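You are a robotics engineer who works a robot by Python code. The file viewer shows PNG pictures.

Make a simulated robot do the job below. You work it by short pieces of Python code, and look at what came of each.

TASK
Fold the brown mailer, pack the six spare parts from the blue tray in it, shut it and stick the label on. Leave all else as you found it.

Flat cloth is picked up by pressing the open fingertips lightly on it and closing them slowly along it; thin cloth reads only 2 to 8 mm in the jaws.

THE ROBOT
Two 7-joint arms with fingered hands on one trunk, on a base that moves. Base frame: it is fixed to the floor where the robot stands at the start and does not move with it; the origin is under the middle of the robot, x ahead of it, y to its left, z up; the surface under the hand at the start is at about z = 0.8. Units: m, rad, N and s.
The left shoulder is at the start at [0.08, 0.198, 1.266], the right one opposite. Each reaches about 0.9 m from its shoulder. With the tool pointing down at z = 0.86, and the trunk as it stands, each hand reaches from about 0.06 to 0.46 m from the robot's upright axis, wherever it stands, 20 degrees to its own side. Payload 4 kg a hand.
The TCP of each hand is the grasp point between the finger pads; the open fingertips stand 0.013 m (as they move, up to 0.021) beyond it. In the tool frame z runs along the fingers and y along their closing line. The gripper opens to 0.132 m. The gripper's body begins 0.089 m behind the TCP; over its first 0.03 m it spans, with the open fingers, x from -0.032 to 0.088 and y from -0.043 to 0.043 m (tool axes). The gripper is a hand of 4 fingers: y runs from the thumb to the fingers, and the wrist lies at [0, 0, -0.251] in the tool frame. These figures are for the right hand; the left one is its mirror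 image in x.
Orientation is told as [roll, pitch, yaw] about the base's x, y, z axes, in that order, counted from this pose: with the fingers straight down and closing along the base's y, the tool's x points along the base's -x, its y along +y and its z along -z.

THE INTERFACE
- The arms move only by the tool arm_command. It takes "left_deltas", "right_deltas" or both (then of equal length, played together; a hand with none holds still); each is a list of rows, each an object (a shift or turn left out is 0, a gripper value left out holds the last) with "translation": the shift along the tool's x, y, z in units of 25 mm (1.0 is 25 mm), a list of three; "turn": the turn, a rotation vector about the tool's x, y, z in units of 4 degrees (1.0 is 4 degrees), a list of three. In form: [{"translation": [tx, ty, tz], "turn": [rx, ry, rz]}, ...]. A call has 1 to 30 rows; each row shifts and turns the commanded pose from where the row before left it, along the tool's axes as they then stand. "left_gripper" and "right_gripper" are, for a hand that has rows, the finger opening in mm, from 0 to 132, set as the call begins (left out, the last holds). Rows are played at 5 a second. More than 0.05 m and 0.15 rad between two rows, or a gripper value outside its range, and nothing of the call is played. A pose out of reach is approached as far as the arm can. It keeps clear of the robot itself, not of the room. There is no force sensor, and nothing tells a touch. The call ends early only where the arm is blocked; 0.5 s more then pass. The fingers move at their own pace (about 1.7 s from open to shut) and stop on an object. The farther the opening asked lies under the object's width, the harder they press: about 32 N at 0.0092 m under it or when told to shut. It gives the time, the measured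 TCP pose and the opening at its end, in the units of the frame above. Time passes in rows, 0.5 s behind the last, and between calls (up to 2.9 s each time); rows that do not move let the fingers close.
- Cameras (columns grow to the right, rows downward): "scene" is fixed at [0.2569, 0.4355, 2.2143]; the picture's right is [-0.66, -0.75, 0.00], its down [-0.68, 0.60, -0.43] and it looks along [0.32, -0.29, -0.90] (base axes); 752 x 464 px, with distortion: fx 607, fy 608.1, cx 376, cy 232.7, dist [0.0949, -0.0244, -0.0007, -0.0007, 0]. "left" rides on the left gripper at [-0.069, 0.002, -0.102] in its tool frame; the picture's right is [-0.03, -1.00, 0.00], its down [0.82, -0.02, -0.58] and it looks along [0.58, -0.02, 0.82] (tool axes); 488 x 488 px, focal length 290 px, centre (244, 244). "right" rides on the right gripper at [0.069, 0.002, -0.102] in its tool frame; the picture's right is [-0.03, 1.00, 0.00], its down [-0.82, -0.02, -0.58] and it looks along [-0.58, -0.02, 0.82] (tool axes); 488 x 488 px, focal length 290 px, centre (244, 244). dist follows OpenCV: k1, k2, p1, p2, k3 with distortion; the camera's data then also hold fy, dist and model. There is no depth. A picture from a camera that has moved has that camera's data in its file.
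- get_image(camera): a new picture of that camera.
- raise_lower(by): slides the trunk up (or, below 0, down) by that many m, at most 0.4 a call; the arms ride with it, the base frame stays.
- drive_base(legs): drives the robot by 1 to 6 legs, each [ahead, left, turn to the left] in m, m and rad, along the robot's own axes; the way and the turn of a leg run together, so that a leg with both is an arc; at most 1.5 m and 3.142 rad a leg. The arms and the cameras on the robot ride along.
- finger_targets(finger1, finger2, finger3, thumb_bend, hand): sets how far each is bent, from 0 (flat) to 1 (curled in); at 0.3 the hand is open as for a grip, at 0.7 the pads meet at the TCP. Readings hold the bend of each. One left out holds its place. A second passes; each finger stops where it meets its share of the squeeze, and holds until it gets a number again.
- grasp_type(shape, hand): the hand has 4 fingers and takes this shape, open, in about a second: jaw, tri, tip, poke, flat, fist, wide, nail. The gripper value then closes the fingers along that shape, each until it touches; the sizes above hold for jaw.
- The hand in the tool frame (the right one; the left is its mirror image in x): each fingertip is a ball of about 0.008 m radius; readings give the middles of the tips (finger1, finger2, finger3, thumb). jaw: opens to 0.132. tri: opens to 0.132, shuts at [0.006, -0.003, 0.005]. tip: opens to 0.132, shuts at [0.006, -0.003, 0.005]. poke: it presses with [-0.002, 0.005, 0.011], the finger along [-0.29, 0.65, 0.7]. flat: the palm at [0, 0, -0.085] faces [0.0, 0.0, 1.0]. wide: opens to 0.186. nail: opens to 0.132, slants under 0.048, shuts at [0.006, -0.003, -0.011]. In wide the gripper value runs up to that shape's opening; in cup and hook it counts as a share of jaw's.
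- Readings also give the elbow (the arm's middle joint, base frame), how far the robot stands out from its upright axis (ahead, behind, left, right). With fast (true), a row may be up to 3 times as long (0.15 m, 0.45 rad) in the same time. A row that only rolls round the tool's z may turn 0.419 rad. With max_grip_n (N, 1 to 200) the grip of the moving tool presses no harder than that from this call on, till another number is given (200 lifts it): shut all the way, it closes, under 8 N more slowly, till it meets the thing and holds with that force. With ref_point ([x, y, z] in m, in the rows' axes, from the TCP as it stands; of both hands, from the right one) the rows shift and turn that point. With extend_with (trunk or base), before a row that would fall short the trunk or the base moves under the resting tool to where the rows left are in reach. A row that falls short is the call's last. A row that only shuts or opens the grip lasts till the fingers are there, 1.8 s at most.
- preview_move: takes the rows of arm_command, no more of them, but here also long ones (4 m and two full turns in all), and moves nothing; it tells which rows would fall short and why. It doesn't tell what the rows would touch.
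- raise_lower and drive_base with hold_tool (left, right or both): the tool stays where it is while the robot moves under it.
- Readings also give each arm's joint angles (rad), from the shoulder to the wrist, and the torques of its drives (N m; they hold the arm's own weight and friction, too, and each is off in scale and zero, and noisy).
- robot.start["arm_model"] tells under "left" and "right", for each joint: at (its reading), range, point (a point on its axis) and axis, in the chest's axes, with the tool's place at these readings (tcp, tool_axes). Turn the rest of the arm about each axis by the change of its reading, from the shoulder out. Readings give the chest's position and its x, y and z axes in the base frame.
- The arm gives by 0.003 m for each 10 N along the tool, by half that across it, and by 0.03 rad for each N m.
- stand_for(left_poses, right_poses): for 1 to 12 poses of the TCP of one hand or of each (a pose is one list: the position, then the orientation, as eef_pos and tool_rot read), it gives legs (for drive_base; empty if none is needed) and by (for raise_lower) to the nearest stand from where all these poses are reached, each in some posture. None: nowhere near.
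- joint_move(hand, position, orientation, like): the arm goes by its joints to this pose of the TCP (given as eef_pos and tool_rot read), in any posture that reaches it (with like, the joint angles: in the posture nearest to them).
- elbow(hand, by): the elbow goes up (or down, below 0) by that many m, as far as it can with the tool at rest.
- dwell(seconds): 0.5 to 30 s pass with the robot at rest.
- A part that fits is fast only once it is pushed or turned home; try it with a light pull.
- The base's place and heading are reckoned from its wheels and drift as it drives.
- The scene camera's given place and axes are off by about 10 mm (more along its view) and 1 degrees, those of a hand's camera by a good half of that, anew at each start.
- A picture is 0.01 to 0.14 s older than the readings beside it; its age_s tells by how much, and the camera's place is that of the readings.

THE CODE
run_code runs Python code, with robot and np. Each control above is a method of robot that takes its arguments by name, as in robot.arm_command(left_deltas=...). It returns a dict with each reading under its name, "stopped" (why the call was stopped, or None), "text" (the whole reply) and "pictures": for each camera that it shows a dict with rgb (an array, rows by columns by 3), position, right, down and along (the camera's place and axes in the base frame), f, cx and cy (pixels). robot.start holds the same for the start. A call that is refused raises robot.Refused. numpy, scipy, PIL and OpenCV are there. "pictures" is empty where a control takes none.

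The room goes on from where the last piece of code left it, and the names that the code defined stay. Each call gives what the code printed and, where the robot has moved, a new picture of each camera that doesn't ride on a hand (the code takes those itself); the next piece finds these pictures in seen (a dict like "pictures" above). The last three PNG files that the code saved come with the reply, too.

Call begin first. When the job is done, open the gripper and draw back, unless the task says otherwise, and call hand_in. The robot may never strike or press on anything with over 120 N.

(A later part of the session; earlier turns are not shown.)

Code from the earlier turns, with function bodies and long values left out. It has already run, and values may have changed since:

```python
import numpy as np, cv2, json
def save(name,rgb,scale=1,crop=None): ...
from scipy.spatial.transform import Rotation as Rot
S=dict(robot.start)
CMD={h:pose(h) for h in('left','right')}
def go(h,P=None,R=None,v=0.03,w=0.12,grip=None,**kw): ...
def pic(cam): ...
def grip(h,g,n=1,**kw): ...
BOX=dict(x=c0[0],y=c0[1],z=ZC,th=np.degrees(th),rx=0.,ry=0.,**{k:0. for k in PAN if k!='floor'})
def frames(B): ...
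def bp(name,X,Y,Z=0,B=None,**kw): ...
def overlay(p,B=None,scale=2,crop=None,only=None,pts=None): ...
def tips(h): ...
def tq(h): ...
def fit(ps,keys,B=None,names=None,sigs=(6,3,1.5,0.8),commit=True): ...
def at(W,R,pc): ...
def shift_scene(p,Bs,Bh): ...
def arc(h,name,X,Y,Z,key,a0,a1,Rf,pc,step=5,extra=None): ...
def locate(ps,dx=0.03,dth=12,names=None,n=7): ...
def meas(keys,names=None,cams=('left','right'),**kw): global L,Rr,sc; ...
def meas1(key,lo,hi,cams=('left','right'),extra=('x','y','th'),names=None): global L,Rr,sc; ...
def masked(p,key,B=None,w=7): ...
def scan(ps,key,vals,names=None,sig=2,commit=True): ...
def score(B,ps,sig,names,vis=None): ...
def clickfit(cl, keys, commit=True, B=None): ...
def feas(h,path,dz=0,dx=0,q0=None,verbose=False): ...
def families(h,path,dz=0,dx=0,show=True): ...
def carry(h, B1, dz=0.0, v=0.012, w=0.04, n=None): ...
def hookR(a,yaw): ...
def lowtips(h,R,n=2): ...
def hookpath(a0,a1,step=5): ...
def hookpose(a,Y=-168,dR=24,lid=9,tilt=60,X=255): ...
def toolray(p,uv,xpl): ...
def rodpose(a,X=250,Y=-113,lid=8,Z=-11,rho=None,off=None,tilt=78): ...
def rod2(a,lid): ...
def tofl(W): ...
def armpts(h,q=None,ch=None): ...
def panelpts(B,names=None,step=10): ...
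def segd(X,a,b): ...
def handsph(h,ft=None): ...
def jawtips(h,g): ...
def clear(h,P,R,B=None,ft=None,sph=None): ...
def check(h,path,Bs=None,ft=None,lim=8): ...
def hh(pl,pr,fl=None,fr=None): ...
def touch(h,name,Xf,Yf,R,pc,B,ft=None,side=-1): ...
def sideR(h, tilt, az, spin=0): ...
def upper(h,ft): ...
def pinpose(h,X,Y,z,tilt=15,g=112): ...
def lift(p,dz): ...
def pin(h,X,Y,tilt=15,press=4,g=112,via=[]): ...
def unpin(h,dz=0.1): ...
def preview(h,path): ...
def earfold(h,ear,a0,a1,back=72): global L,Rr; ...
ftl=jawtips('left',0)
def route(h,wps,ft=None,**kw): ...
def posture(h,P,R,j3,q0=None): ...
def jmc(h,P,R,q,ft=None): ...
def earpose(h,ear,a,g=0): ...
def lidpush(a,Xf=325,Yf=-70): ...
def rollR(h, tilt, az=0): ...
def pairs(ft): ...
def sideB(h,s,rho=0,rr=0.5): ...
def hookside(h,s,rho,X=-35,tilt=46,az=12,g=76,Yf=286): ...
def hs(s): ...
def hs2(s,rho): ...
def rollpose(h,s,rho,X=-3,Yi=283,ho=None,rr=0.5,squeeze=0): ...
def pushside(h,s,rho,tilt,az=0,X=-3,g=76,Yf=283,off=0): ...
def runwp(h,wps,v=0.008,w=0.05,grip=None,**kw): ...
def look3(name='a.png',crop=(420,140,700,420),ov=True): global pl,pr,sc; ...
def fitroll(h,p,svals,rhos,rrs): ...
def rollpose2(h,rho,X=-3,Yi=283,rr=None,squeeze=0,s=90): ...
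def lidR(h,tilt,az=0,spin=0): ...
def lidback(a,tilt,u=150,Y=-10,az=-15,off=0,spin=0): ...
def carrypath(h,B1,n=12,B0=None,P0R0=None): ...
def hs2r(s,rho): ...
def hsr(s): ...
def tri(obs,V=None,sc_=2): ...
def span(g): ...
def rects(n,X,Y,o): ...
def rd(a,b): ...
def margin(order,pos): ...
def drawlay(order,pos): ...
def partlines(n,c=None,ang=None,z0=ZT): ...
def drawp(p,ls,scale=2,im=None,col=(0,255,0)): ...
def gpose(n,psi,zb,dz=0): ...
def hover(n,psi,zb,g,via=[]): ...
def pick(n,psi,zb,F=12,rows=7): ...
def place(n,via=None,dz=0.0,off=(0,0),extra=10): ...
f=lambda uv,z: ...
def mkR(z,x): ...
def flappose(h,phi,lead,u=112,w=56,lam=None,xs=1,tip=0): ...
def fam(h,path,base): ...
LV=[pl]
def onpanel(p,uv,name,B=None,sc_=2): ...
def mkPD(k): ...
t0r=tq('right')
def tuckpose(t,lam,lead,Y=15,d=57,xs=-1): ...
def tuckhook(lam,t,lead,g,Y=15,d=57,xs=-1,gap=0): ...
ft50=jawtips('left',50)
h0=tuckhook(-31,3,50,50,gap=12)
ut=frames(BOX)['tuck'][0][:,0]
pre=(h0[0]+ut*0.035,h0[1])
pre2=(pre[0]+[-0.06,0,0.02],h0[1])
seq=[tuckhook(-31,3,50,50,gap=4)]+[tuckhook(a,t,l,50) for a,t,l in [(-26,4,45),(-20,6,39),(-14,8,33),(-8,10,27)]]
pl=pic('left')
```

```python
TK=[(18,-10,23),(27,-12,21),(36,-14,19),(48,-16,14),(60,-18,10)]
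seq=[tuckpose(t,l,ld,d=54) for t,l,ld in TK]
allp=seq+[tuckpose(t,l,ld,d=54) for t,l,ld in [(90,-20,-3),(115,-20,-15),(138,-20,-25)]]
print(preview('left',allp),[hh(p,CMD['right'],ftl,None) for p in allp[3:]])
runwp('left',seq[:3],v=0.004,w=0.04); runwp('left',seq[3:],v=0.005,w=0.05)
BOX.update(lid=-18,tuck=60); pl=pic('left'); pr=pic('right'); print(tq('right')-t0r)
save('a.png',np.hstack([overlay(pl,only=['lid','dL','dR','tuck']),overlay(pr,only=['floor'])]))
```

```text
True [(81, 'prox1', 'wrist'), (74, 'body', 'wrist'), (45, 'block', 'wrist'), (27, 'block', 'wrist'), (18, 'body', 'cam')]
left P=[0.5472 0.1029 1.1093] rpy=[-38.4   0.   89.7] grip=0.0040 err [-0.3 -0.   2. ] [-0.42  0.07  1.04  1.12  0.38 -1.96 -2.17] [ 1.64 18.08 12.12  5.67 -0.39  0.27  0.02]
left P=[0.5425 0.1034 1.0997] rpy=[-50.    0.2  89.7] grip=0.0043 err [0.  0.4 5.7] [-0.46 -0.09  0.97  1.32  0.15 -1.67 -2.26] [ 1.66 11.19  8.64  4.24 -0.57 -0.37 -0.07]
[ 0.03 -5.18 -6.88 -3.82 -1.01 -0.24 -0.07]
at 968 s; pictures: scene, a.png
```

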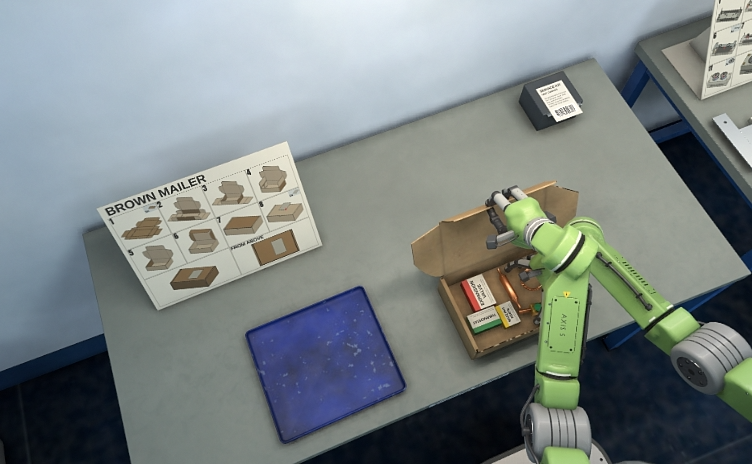

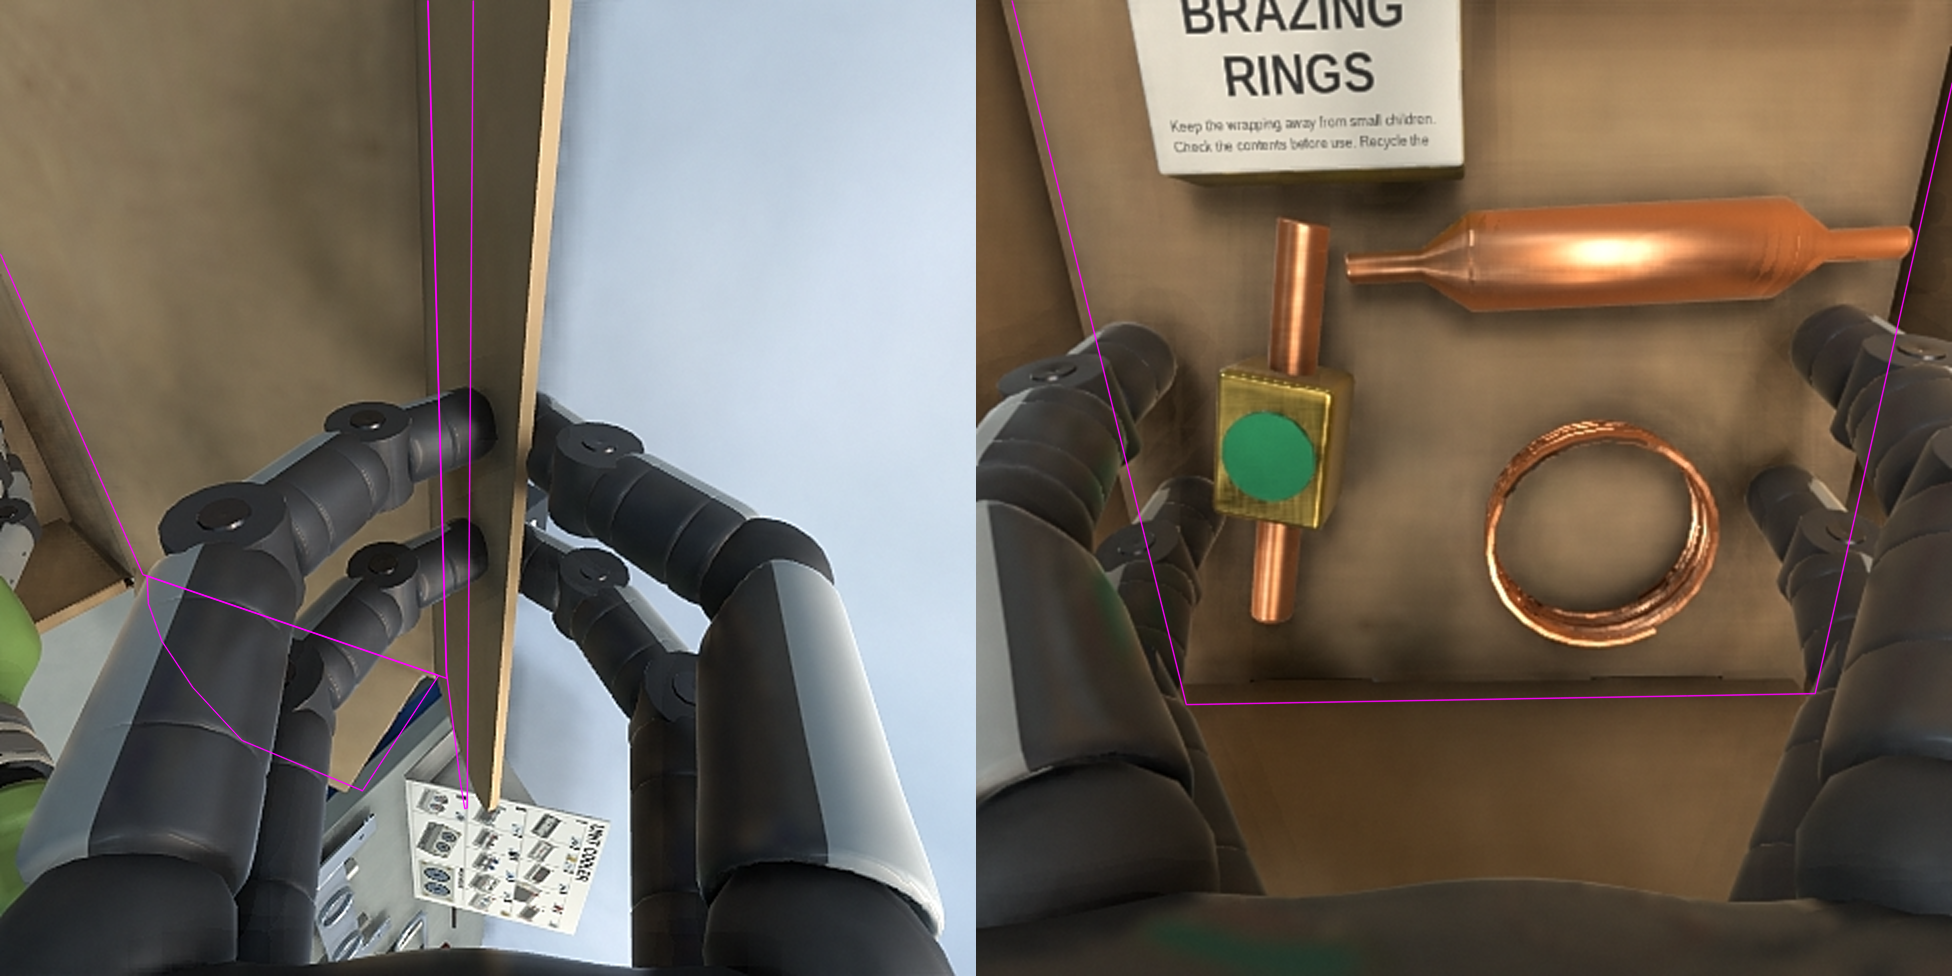

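```python
def fit2(p,k1,v1,k2,v2,names,sig=1.5):
    b=sorted([(round(float(score({**BOX,k1:a,k2:c},p,sig,names)[0]),1),a,c) for a in v1 for c in v2],reverse=True); print(b[:5]); BOX.update({k1:float(b[0][1]),k2:float(b[0][2])})
fit2([pl],'lid',np.arange(-20,-12,1),'tuck',np.arange(40,62,2),['lid','tuck','dR'])
seq=[tuckpose(t,l,ld,d=54) for t,l,ld in [(75,-20,2),(90,-21,-6),(102,-22,-12),(115,-22,-18)]]
runwp('left',seq,v=0.005,w=0.05)
BOX.update(lid=-22,tuck=110); pl=pic('left'); sc=pic('scene'); print(tq('right')-t0r)
fit2([pl],'lid',np.arange(-26,-16,1),'tuck',np.arange(96,122,2),['lid','tuck','dR'])
save('a.png',np.hstack([overlay(pl,only=['lid','dL','dR','tuck']),cv2.resize(sc['rgb'][120:380,380:640],(976,976),interpolation=cv2.INTER_CUBIC)]))
```

```text
[(21.8, np.int64(-15), np.int64(46)), (21.6, np.int64(-16), np.int64(48)), (20.6, np.int64(-17), np.int64(50)), (20.2, np.int64(-15), np.int64(44)), (20.1, np.int64(-16), np.int64(46))]
left P=[0.5325 0.1042 1.053 ] rpy=[-73.2   0.6  90. ] grip=0.0048 err [-0.3  1.2  6.9] [-0.54 -0.27  0.68  1.5  -0.47 -0.96 -2.16] [ 0.57  6.83  6.78  3.77  0.   -0.3  -0.05]
[-0.14 -4.93 -6.89 -4.03 -0.73 -0.27 -0.13]
[(29.5, np.int64(-23), np.int64(106)), (28.6, np.int64(-24), np.int64(106)), (28.1, np.int64(-24), np.int64(104)), (26.5, np.int64(-23), np.int64(104)), (25.9, np.int64(-26), np.int64(108))]
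at 971 s; pictures: scene, a.png
```

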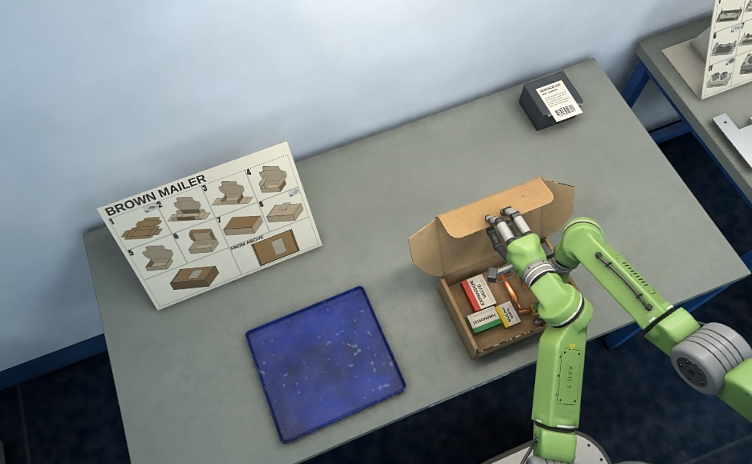

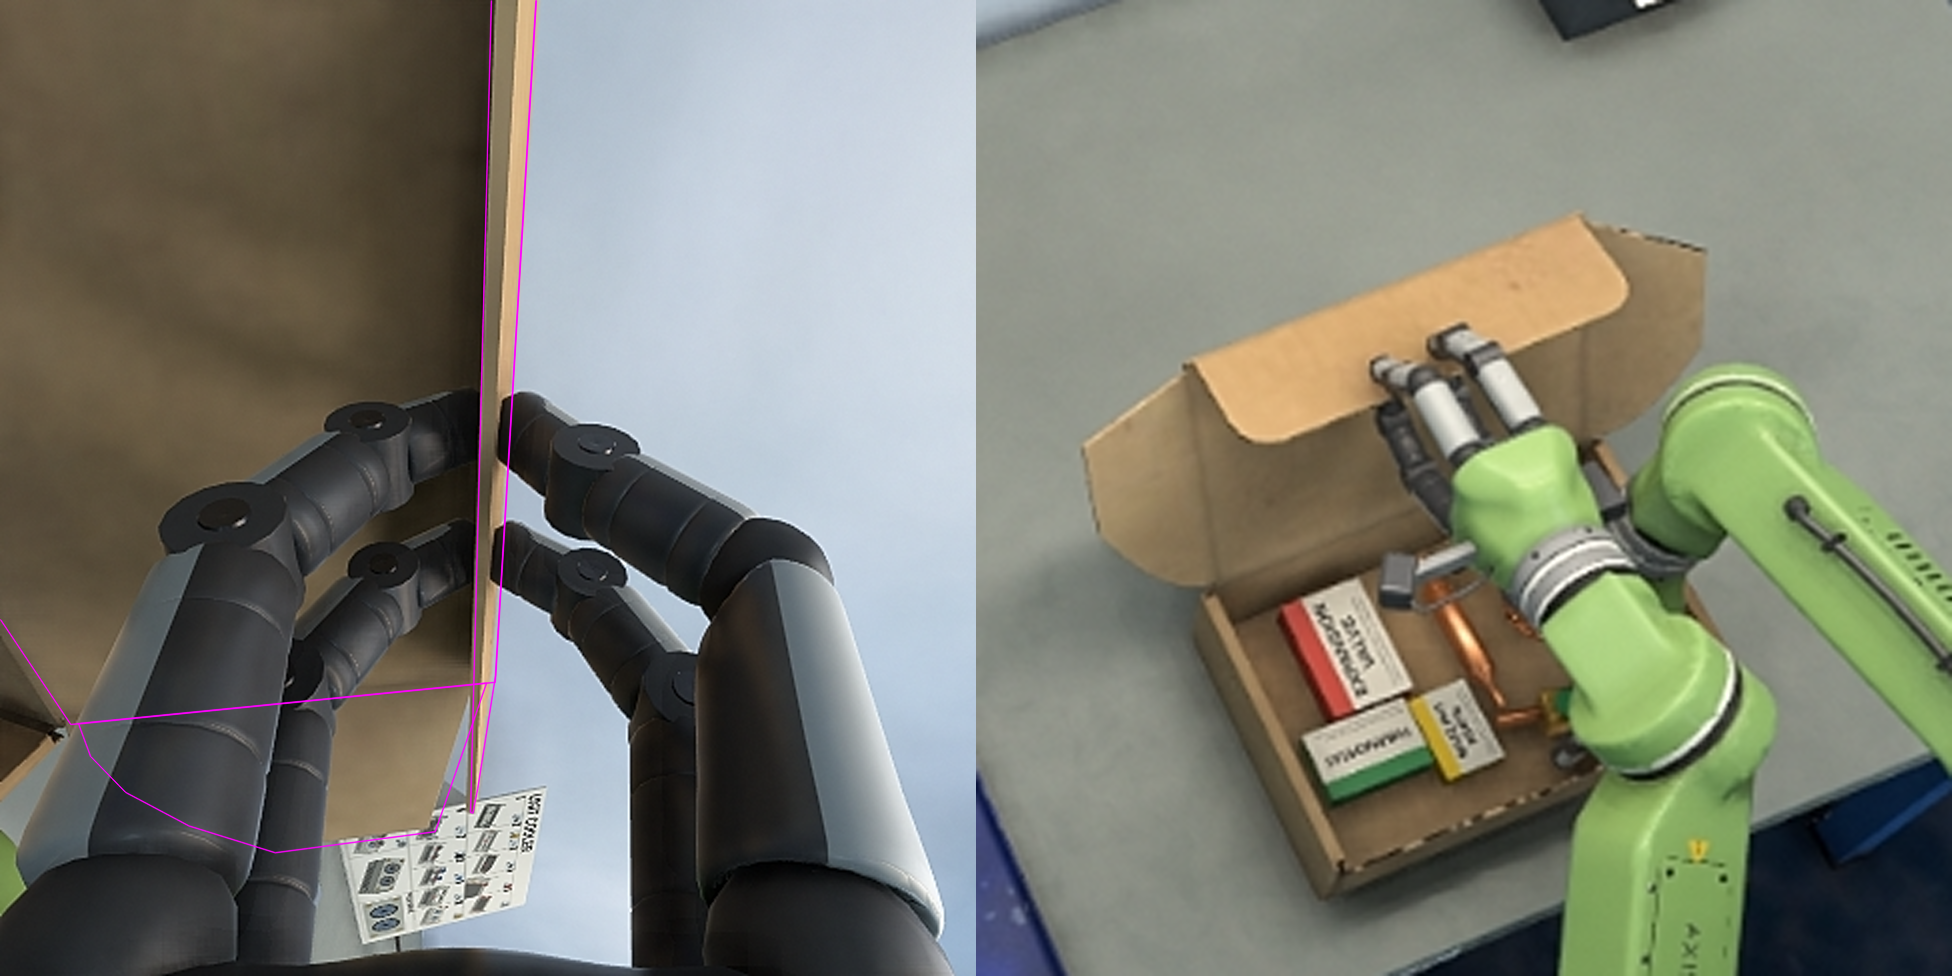

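```python
Bs=fit([sc],['x','y','th','lid','tuck','dL','dR'],sigs=(2,1.2,0.8),commit=False)
seq=[tuckpose(t,l,ld,d=54) for t,l,ld in [(125,-23,-23),(135,-23,-28),(145,-23,-33)]]
print([hh(p,CMD['right'],ftl,None) for p in seq])
runwp('left',seq,v=0.004,w=0.05)
BOX.update(lid=-24,tuck=130); pl=pic('left'); sc=pic('scene'); print(tq('right')-t0r)
Bs2=fit([sc],['lid','tuck'],B={**Bs,'lid':-24,'tuck':130},sigs=(2,1.2,0.8),commit=False)
save('a.png',np.hstack([overlay(pl,only=['lid','dL','dR','tuck']),cv2.resize(overlay(sc,Bs2,scale=4,crop=(380,120,640,380),only=['lid','tuck']),(976,976))]))
```

```text
fit {'x': 0.4217, 'y': 0.0888, 'th': 0.2, 'lid': -23.3, 'tuck': 108.8, 'dL': 0.6, 'dR': 37.5} 65.0
[(26, 'block', 'wrist'), (26, 'block', 'wrist'), (18, 'body', 'cam')]
left P=[0.5434 0.103  1.0245] rpy=[-87.7   0.4  89.9] grip=0.0046 err [ 1.3 -0.   6.9] [-0.54 -0.15  0.38  1.45 -1.14 -0.65 -1.68] [-0.5   5.5   4.63  2.54  0.37 -0.03 -0.13]
[-0.52 -4.9  -6.96 -4.13 -0.63 -0.13 -0.12]
fit {'lid': -26.4, 'tuck': 136.1} 71.0
at 973 s; pictures: scene, a.png
```

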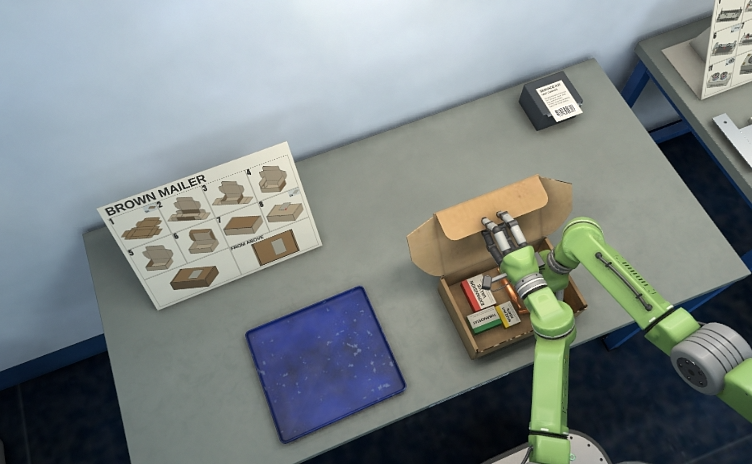

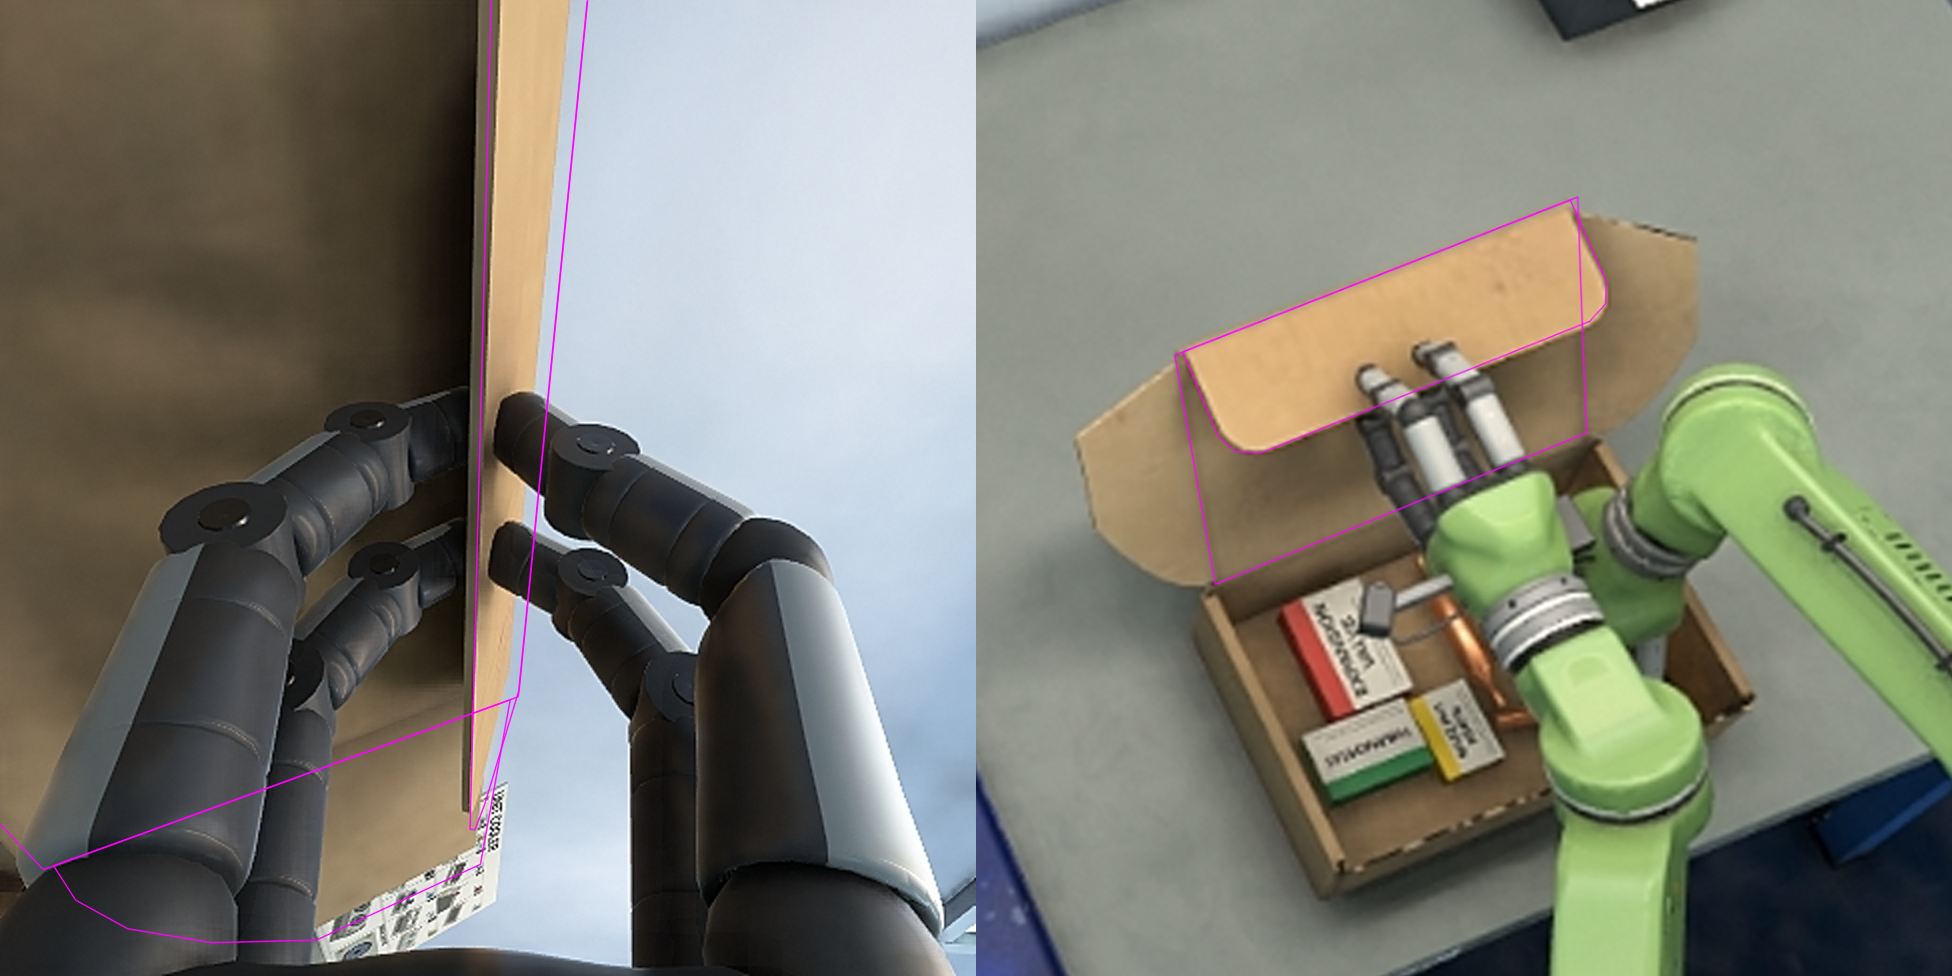

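```python
runwp('left',[tuckpose(t,l,ld,d=54) for t,l,ld in [(130,-23,-25),(112,-23,-15),(97,-22,-6)]],v=0.008,w=0.07)
grip('left',50,4)
pl=pic('left'); sc=pic('scene')
Bs2=fit([sc],['lid','tuck'],B={**Bs,'lid':-22,'tuck':95},sigs=(3,2,1.2,0.8),commit=False)
BOX.update(lid=Bs2['lid'],tuck=Bs2['tuck'])
save('a.png',np.hstack([overlay(pl,only=['lid','dL','dR','tuck']),cv2.resize(overlay(sc,Bs2,scale=4,crop=(380,120,640,380),only=['lid','tuck']),(976,976))]))
```

```text
left P=[0.5361 0.1034 1.0648] rpy=[-67.    0.3  89.8] grip=0.0037 err [0.3 0.4 1.6] [-0.52 -0.26  0.78  1.48 -0.28 -1.14 -2.25] [ 0.3  12.11  9.72  5.57 -0.26  0.33 -0.14]
fit {'lid': -20.0, 'tuck': 90.3} 58.2
at 978 s; pictures: scene, a.png
```

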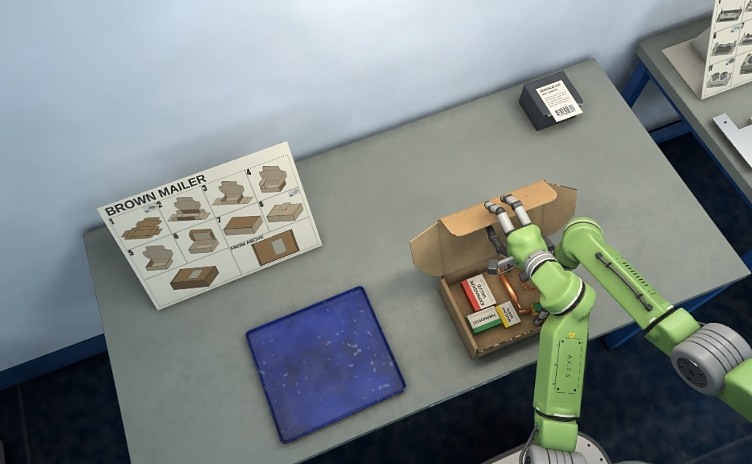

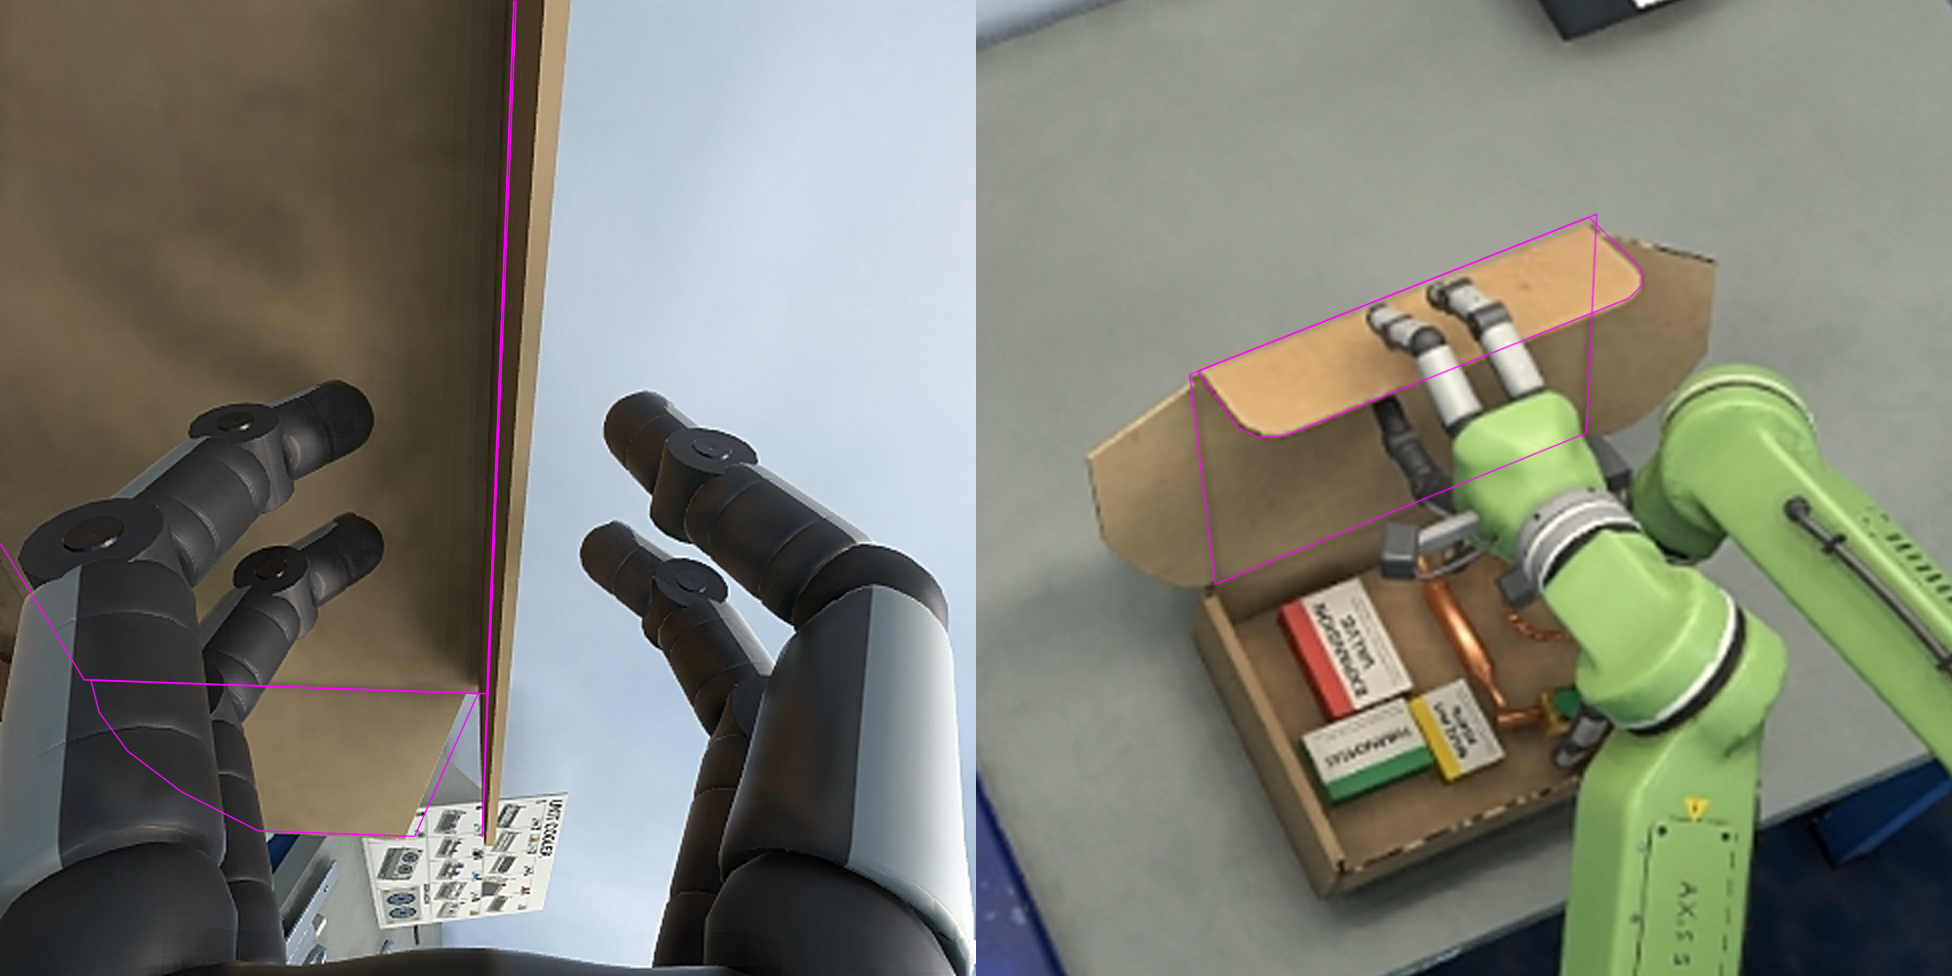

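```python
BOX.update(lid=-20,tuck=85,dL=2,dR=30)
def flappose(h,phi,lead,u=112,w=56,lam=None,xs=1):
    k='dL' if h=='left' else 'dR'; sg=1 if h=='left' else -1; B={**BOX,k:phi}
    if lam is not None: B['lid']=lam
    W=bp(k,170+u,sg*(130+w),-1.5,B=B); Rk=frames({**B,k:phi+lead})[k][0]
    R=mkR(-sg*Rk[:,1],xs*Rk[:,0]); return W-R@[0,0,0.004],R
FK=[(8,-10,25),(20,-12,23),(36,-15,19),(48,-17,15),(60,-18,10),(75,-19,2),(90,-20,-6),(103,-21,-12),(115,-21,-18),(128,-21,-25),(140,-21,-32)]
seq=[flappose('left',t,ld,lam=l) for t,l,ld in FK]
print([hh(p,CMD['right'],ftl,None) for p in seq[5:]]); check('left',seq,[{**BOX,'dL':t,'lid':l} for t,l,ld in FK],ftl,20)
f0=flappose('left',2,25,lam=-20); f1=(f0[0]-f0[1][:,2]*0.05,f0[1])
P,R=CMD['left']; w1=(P-R[:,2]*0.06,R)
Rm=R@Rot.from_rotvec(0.5*Rot.from_matrix(R.T@f0[1]).as_rotvec()).as_matrix(); w2=(np.array([0.46,0.25,1.06]),Rm)
pth=route('left',[w1,w2,f1,f0],ft50,run=False)
w,Q=feas('left',pth+seq); print(w,Q[len(pth)-1].round(2),Q[-1].round(2),Q.min(0).round(2),Q.max(0).round(2))
```

```text
[(126, 'mid0', 'cam'), (109, 'mid0', 'cam'), (96, 'prox0', 'cam'), (83, 'prox0', 'cam'), (60, 'cam', 'cam'), (40, 'cam', 'cam')]
  clearance left 11 {'dL': (-3, 'tip1', 0)}
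  clearance left 20 {}
0.00020458169978404835 [ 0.44  0.42  0.5   0.43  1.99 -1.85 -2.43] [-0.54 -0.48  1.22  0.89 -0.74 -1.13 -0.19] [-0.61 -0.91  0.5   0.42 -0.74 -1.98 -2.56] [ 0.53  0.42  1.44  1.74  2.04 -0.47 -0.19]
at 978 s; pictures: scene
```

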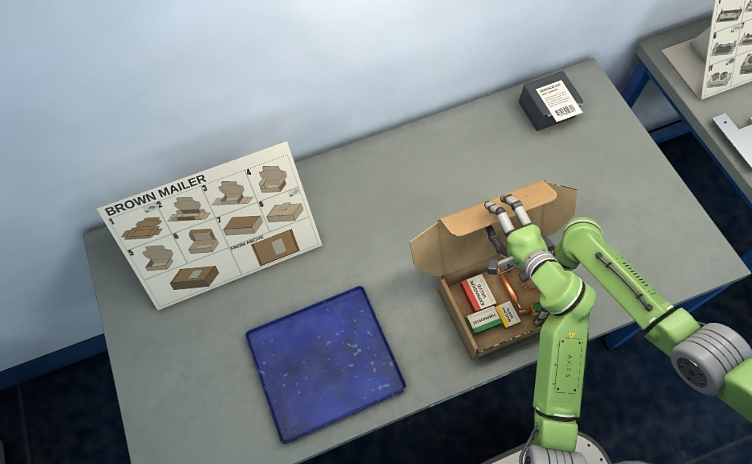

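```python
print(Q[:, :4].round(2)[::2].tolist())
ok=route('left',[w1,w2,f1,f0],ft50,v=0.025,w=0.1)
pl=pic('left'); save('a.png',overlay(pl,only=['lid','dL','tuck','back']))
print(preview('left',seq)); w,Q=feas('left',seq); print(Q.round(2))
```

```text
[[-0.56, -0.33, 0.82, 1.55], [-0.51, -0.47, 0.88, 1.69], [-0.29, -0.56, 0.94, 1.74], [-0.05, -0.59, 0.99, 1.72], [0.19, -0.56, 1.03, 1.61], [0.35, -0.45, 1.04, 1.41], [0.43, -0.27, 0.99, 1.15], [0.49, -0.06, 0.88, 0.88], [0.52, 0.22, 0.69, 0.59], [0.48, 0.41, 0.52, 0.43], [0.46, 0.1, 0.68, 0.65], [0.36, -0.43, 0.99, 1.05], [0.16, -0.71, 1.15, 1.21], [-0.14, -0.91, 1.44, 1.07], [-0.39, -0.73, 1.33, 1.05], [-0.54, -0.48, 1.22, 0.89]]
  clearance left 25 {}
left P=[0.5588 0.2774 0.9828] rpy=[  63.    68.3 -179.9] grip=0.0505 err [ 1.  -0.1 -1.8] [ 0.44  0.4   0.49  0.49  1.99 -1.85 -2.41]
True
[[ 0.46  0.11  0.64  0.71  2.   -1.74 -2.53]
 [ 0.44 -0.15  0.79  0.91  1.84 -1.51 -2.49]
 [ 0.36 -0.4   0.93  1.12  1.57 -1.21 -2.4 ]
 [ 0.27 -0.55  1.01  1.22  1.33 -1.   -2.3 ]
 [ 0.16 -0.67  1.08  1.28  1.06 -0.8  -2.15]
 [ 0.02 -0.78  1.19  1.27  0.65 -0.61 -1.86]
 [-0.14 -0.86  1.32  1.18  0.08 -0.54 -1.33]
 [-0.28 -0.79  1.3   1.17 -0.34 -0.68 -0.84]
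 [-0.39 -0.7   1.25  1.14 -0.55 -0.85 -0.56]
 [-0.48 -0.57  1.19  1.06 -0.66 -1.02 -0.35]
 [-0.54 -0.45  1.14  0.98 -0.72 -1.16 -0.22]]
at 984 s; pictures: scene, a.png
```

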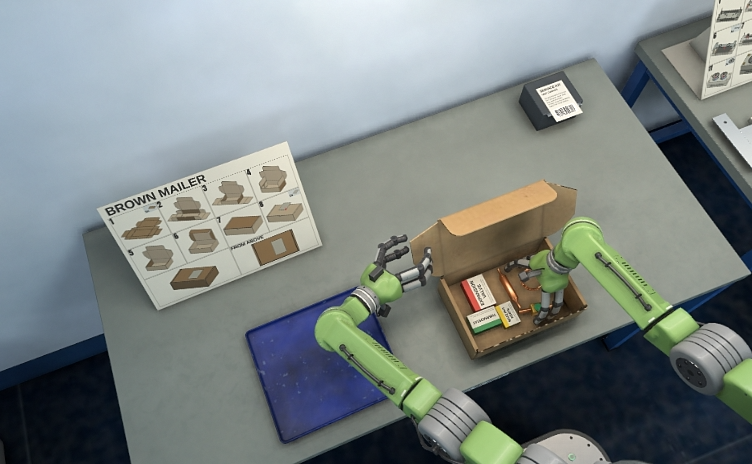

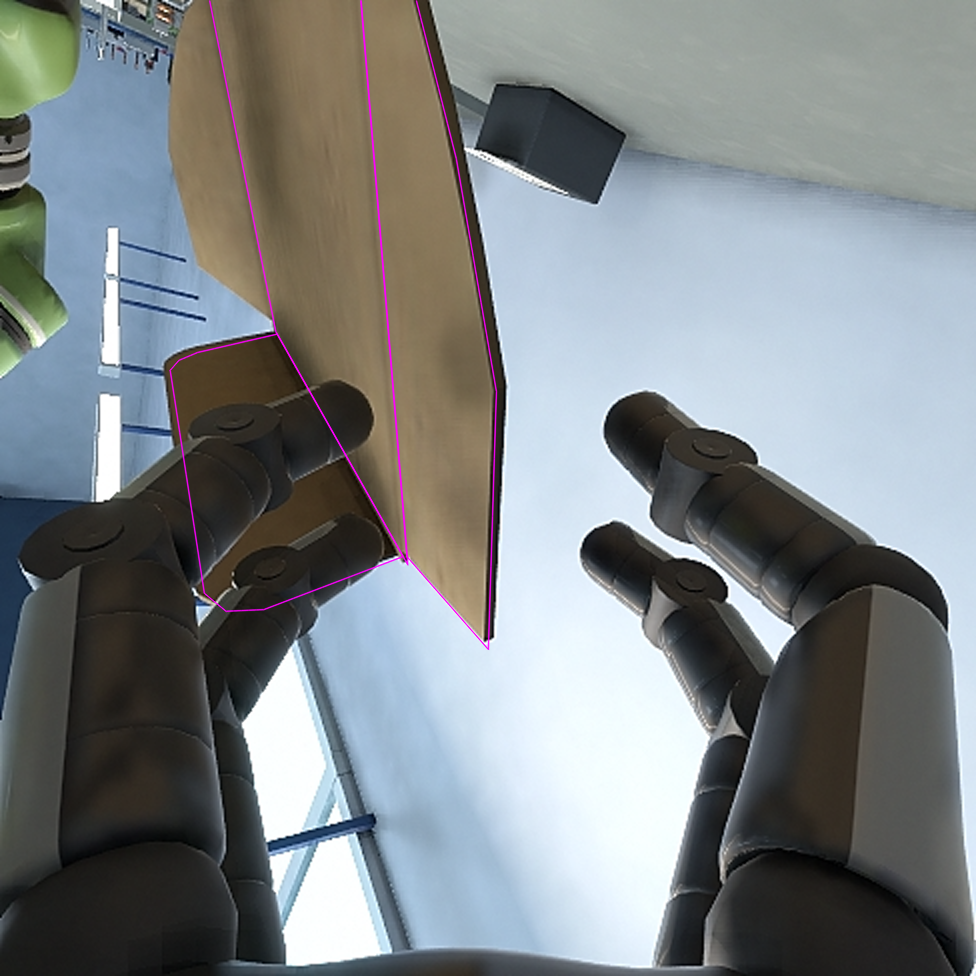

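```python
FK=[(8,-10,25),(20,-13,23),(36,-19,18),(48,-24,13),(60,-28,8),(75,-30,0),(90,-30,-8),(103,-29,-14),(115,-27,-20),(128,-25,-26),(140,-24,-32)]
seq=[flappose('left',t,ld,lam=l,w=55) for t,l,ld in FK]
w,Q=feas('left',seq); print(w,Q[:,:2].round(2).tolist())
grip('left',0,9,max_grip_n=25); print(S['left_grip_width'],tq('left'))
runwp('left',seq[:1],v=0.006); pl=pic('left'); BOX.update(lid=-10,dL=8); a1=overlay(pl,only=['lid','dL','tuck','back'])
save('a.png',a1)
```

```text
0.00021888623529168517 [[0.46, 0.11], [0.43, -0.14], [0.35, -0.36], [0.27, -0.46], [0.17, -0.54], [0.04, -0.6], [-0.09, -0.64], [-0.22, -0.64], [-0.34, -0.6], [-0.45, -0.51], [-0.52, -0.39]]
0.0 [ 2.05 21.74 10.42  5.46  0.43  0.65 -0.21]
left P=[0.5322 0.2742 0.9923] rpy=[  58.3   77.6 -179.4] grip=0.0000 err [-0.9 -1.8  1.1] [ 0.46  0.11  0.63  0.73  2.01 -1.75 -2.51] [ 1.96 19.07 11.05  5.67  0.88  0.63 -0.18]
at 989 s; pictures: scene, a.png
```

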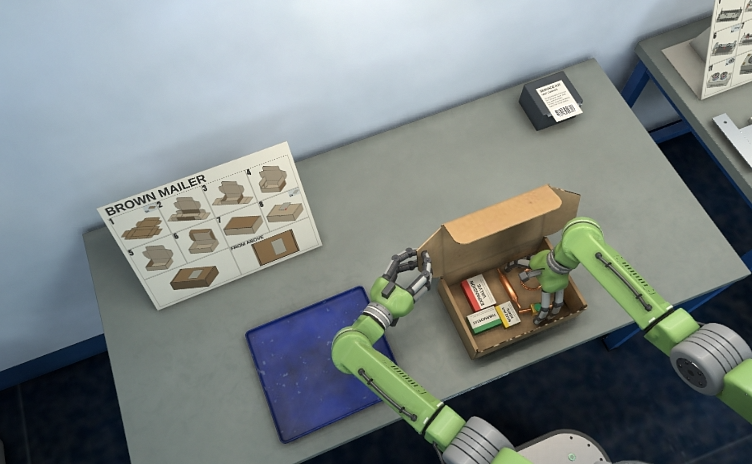

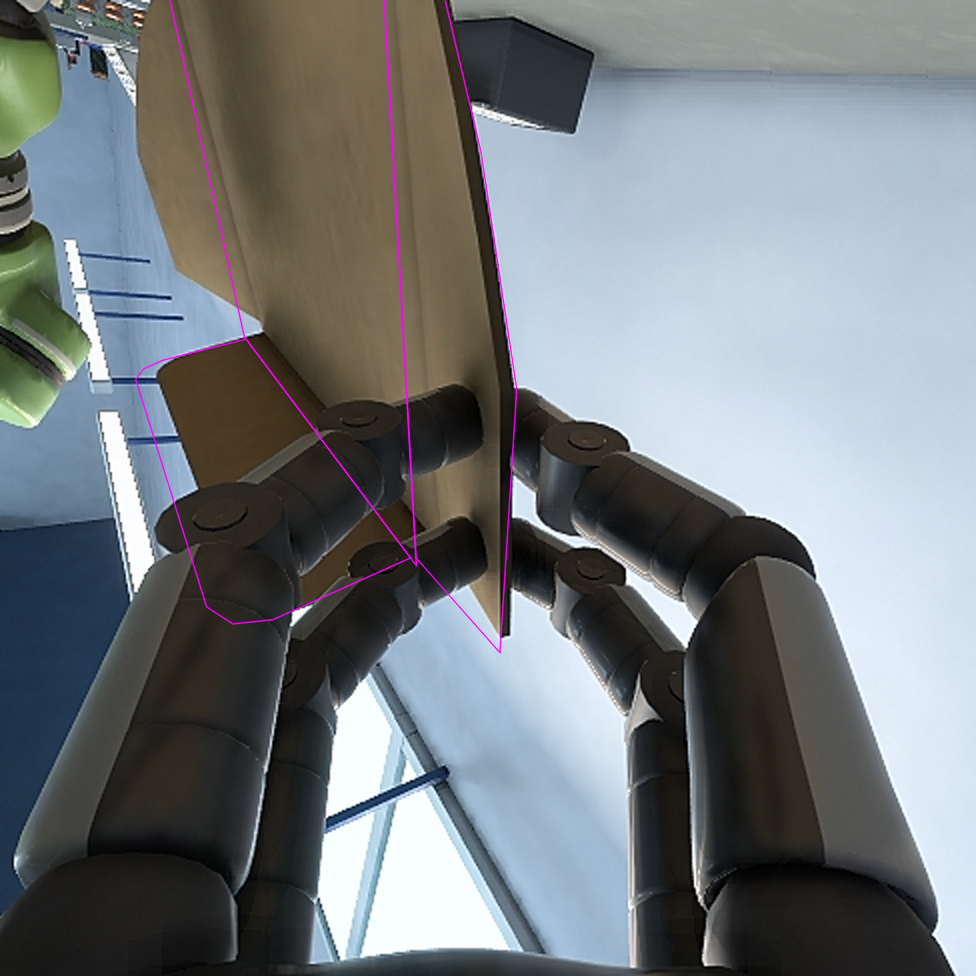

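```python
runwp('left',seq[1:4],v=0.004,w=0.04); runwp('left',seq[4:7],v=0.005,w=0.05)
BOX.update(lid=-30,dL=85); pl=pic('left'); sc=pic('scene'); pr=pic('right'); print(tq('right')-t0r)
fit2([pl],'lid',np.arange(-36,-24,1),'dL',np.arange(70,100,2),['lid','tuck','dL'])
save('a.png',np.hstack([overlay(pl,only=['lid','dL','tuck','back']),cv2.resize(overlay(sc,scale=4,crop=(380,120,640,380),only=['lid','tuck','dL','floor']),(976,976))]))
```

```text
left P=[0.528  0.2567 1.0004] rpy=[  30.    64.2 -179.7] grip=0.0000 err [-0.1 -1.2  0.8] [ 0.27 -0.44  0.98  1.2   1.27 -1.16 -2.07] [-0.61 10.98 11.54  7.23  0.75  0.7   0.01]
left P=[0.528  0.2196 1.0071] rpy=[   8.4   58.2 -179.9] grip=0.0000 err [ 0.8 -0.5  0.9] [-0.09 -0.6   1.15  1.27  0.34 -0.94 -1.33] [-2.23 10.94 12.41  8.41  0.54  1.33 -0.01]
[-0.69 -5.26 -6.62 -3.98 -0.33 -0.04 -0.12]
[(10.3, np.int64(-31), np.int64(88)), (10.1, np.int64(-30), np.int64(88)), (7.1, np.int64(-31), np.int64(90)), (6.9, np.int64(-31), np.int64(86)), (6.7, np.int64(-30), np.int64(90))]
at 994 s; pictures: scene, a.png
```

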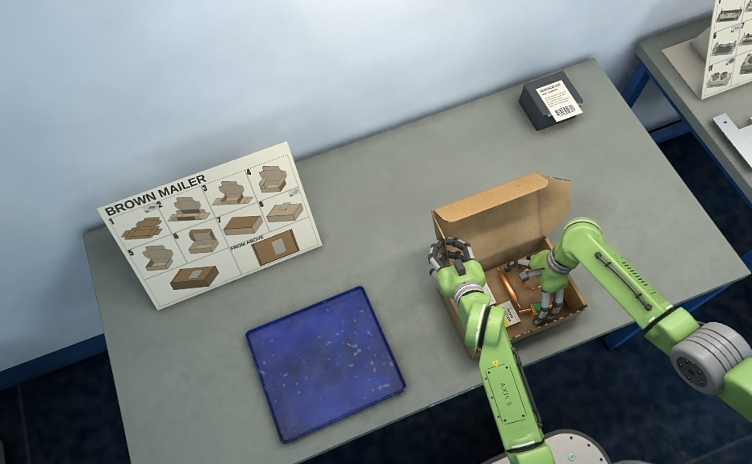

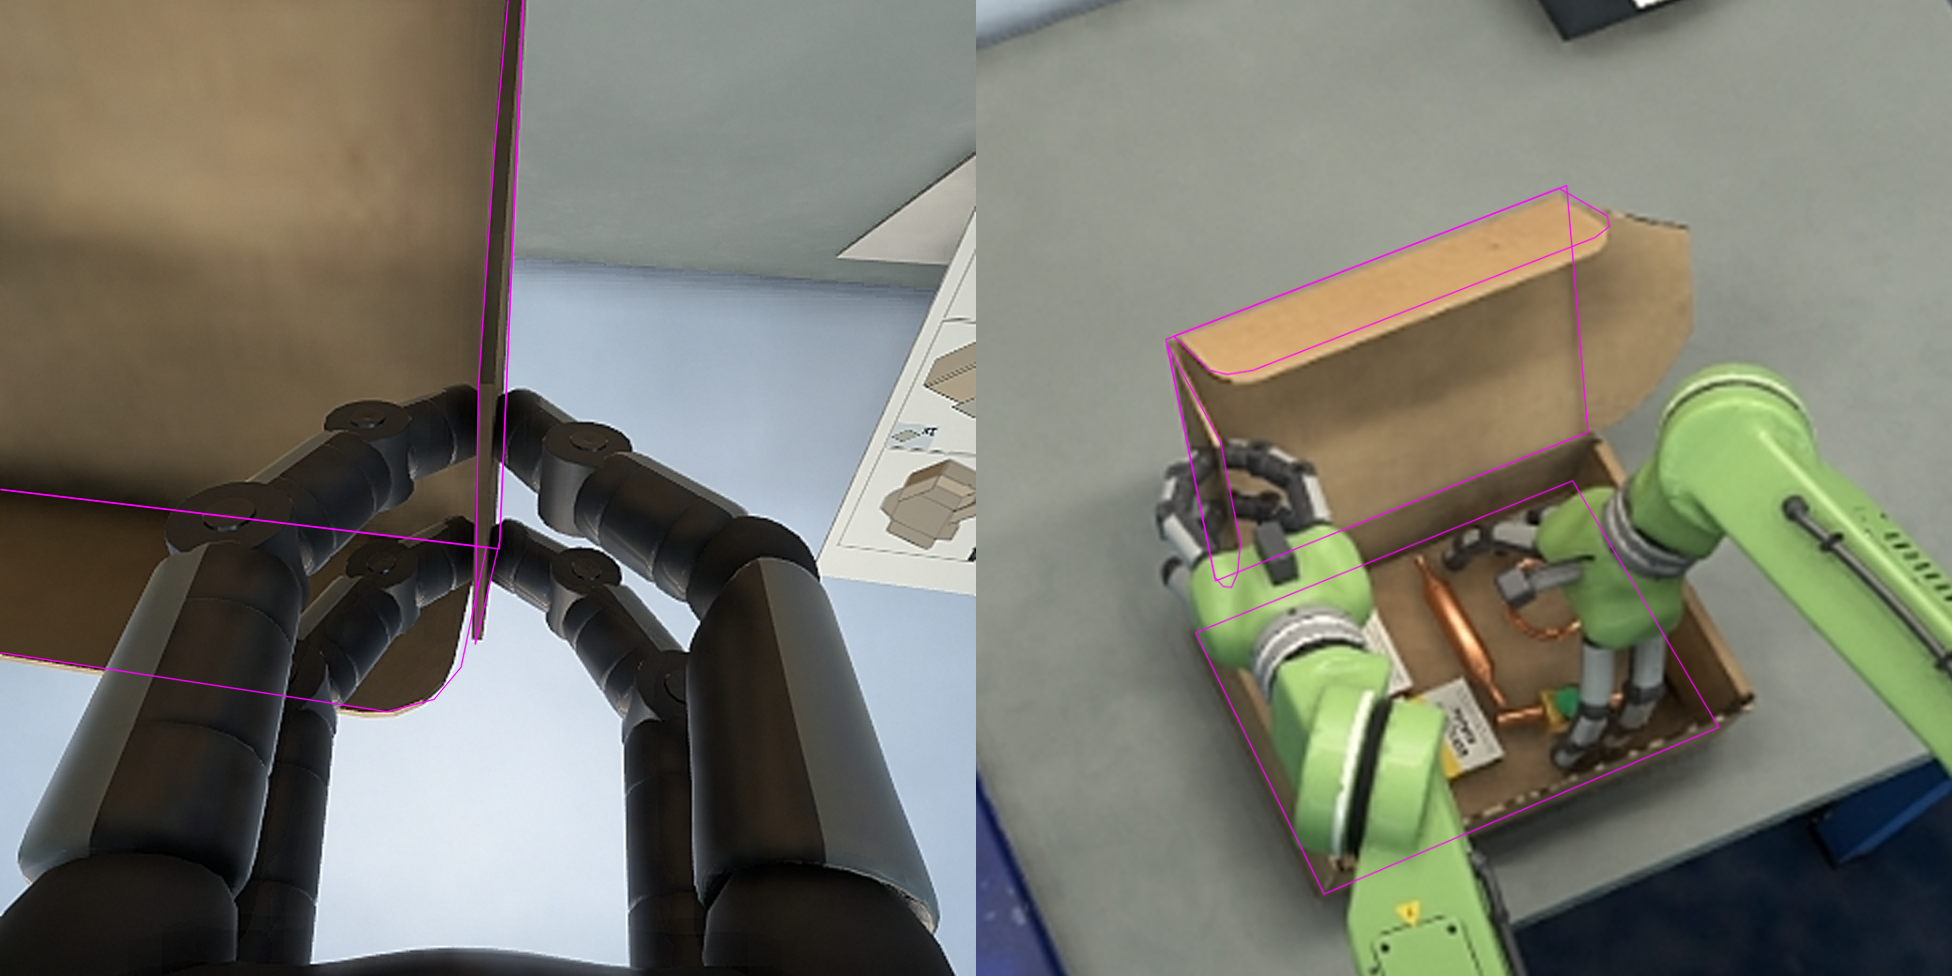

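```python
seq2=[flappose('left',t,ld,lam=l,w=55) for t,l,ld in [(103,-29,-14),(115,-27,-19),(125,-25,-23),(133,-24,-26)]]
runwp('left',seq2,v=0.005,w=0.05)
pl=pic('left'); BOX.update(lid=-24,dL=130); fit2([pl],'lid',np.arange(-30,-20,1),'dL',np.arange(118,140,2),['lid','tuck','dL']); a1=overlay(pl,only=['lid','dL','tuck','back'])
runwp('left',[flappose('left',t,ld,lam=l,w=55) for t,l,ld in [(118,-25,-18),(103,-25,-10),(90,-24,-4)]],v=0.008,w=0.07)
grip('left',50,4)
pl=pic('left'); fit2([pl],'lid',np.arange(-30,-16,1),'dL',np.arange(76,104,1),['lid','tuck','dL'])
save('a.png',np.hstack([a1,overlay(pl,only=['lid','dL','tuck','back'])]))
```

```text
left P=[0.527  0.182  1.0034] rpy=[-17.1  64.2 179.9] grip=0.0000 err [0.6 1.6 3. ] [-0.5  -0.39  1.    1.16 -0.58 -1.2  -0.36] [-3.83 13.2  11.53  6.33  0.24  1.09 -0.01]
[(11.2, np.int64(-25), np.int64(124)), (10.5, np.int64(-26), np.int64(124)), (8.3, np.int64(-25), np.int64(126)), (7.9, np.int64(-25), np.int64(118)), (7.0, np.int64(-25), np.int64(120))]
left P=[0.5146 0.2187 1.0077] rpy=[  4.5  64.4 179.9] grip=0.0000 err [ 0.6 -1.2  1.2] [-0.15 -0.69  1.12  1.34  0.09 -0.75 -1.23] [ 0.49  9.2  11.53  7.46 -0.29  0.77  0.02]
[(20.6, np.int64(-24), np.int64(82)), (20.3, np.int64(-23), np.int64(82)), (20.2, np.int64(-24), np.int64(83)), (20.0, np.int64(-23), np.int64(83)), (17.2, np.int64(-22), np.int64(82))]
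at 1001 s; pictures: scene, a.png
```

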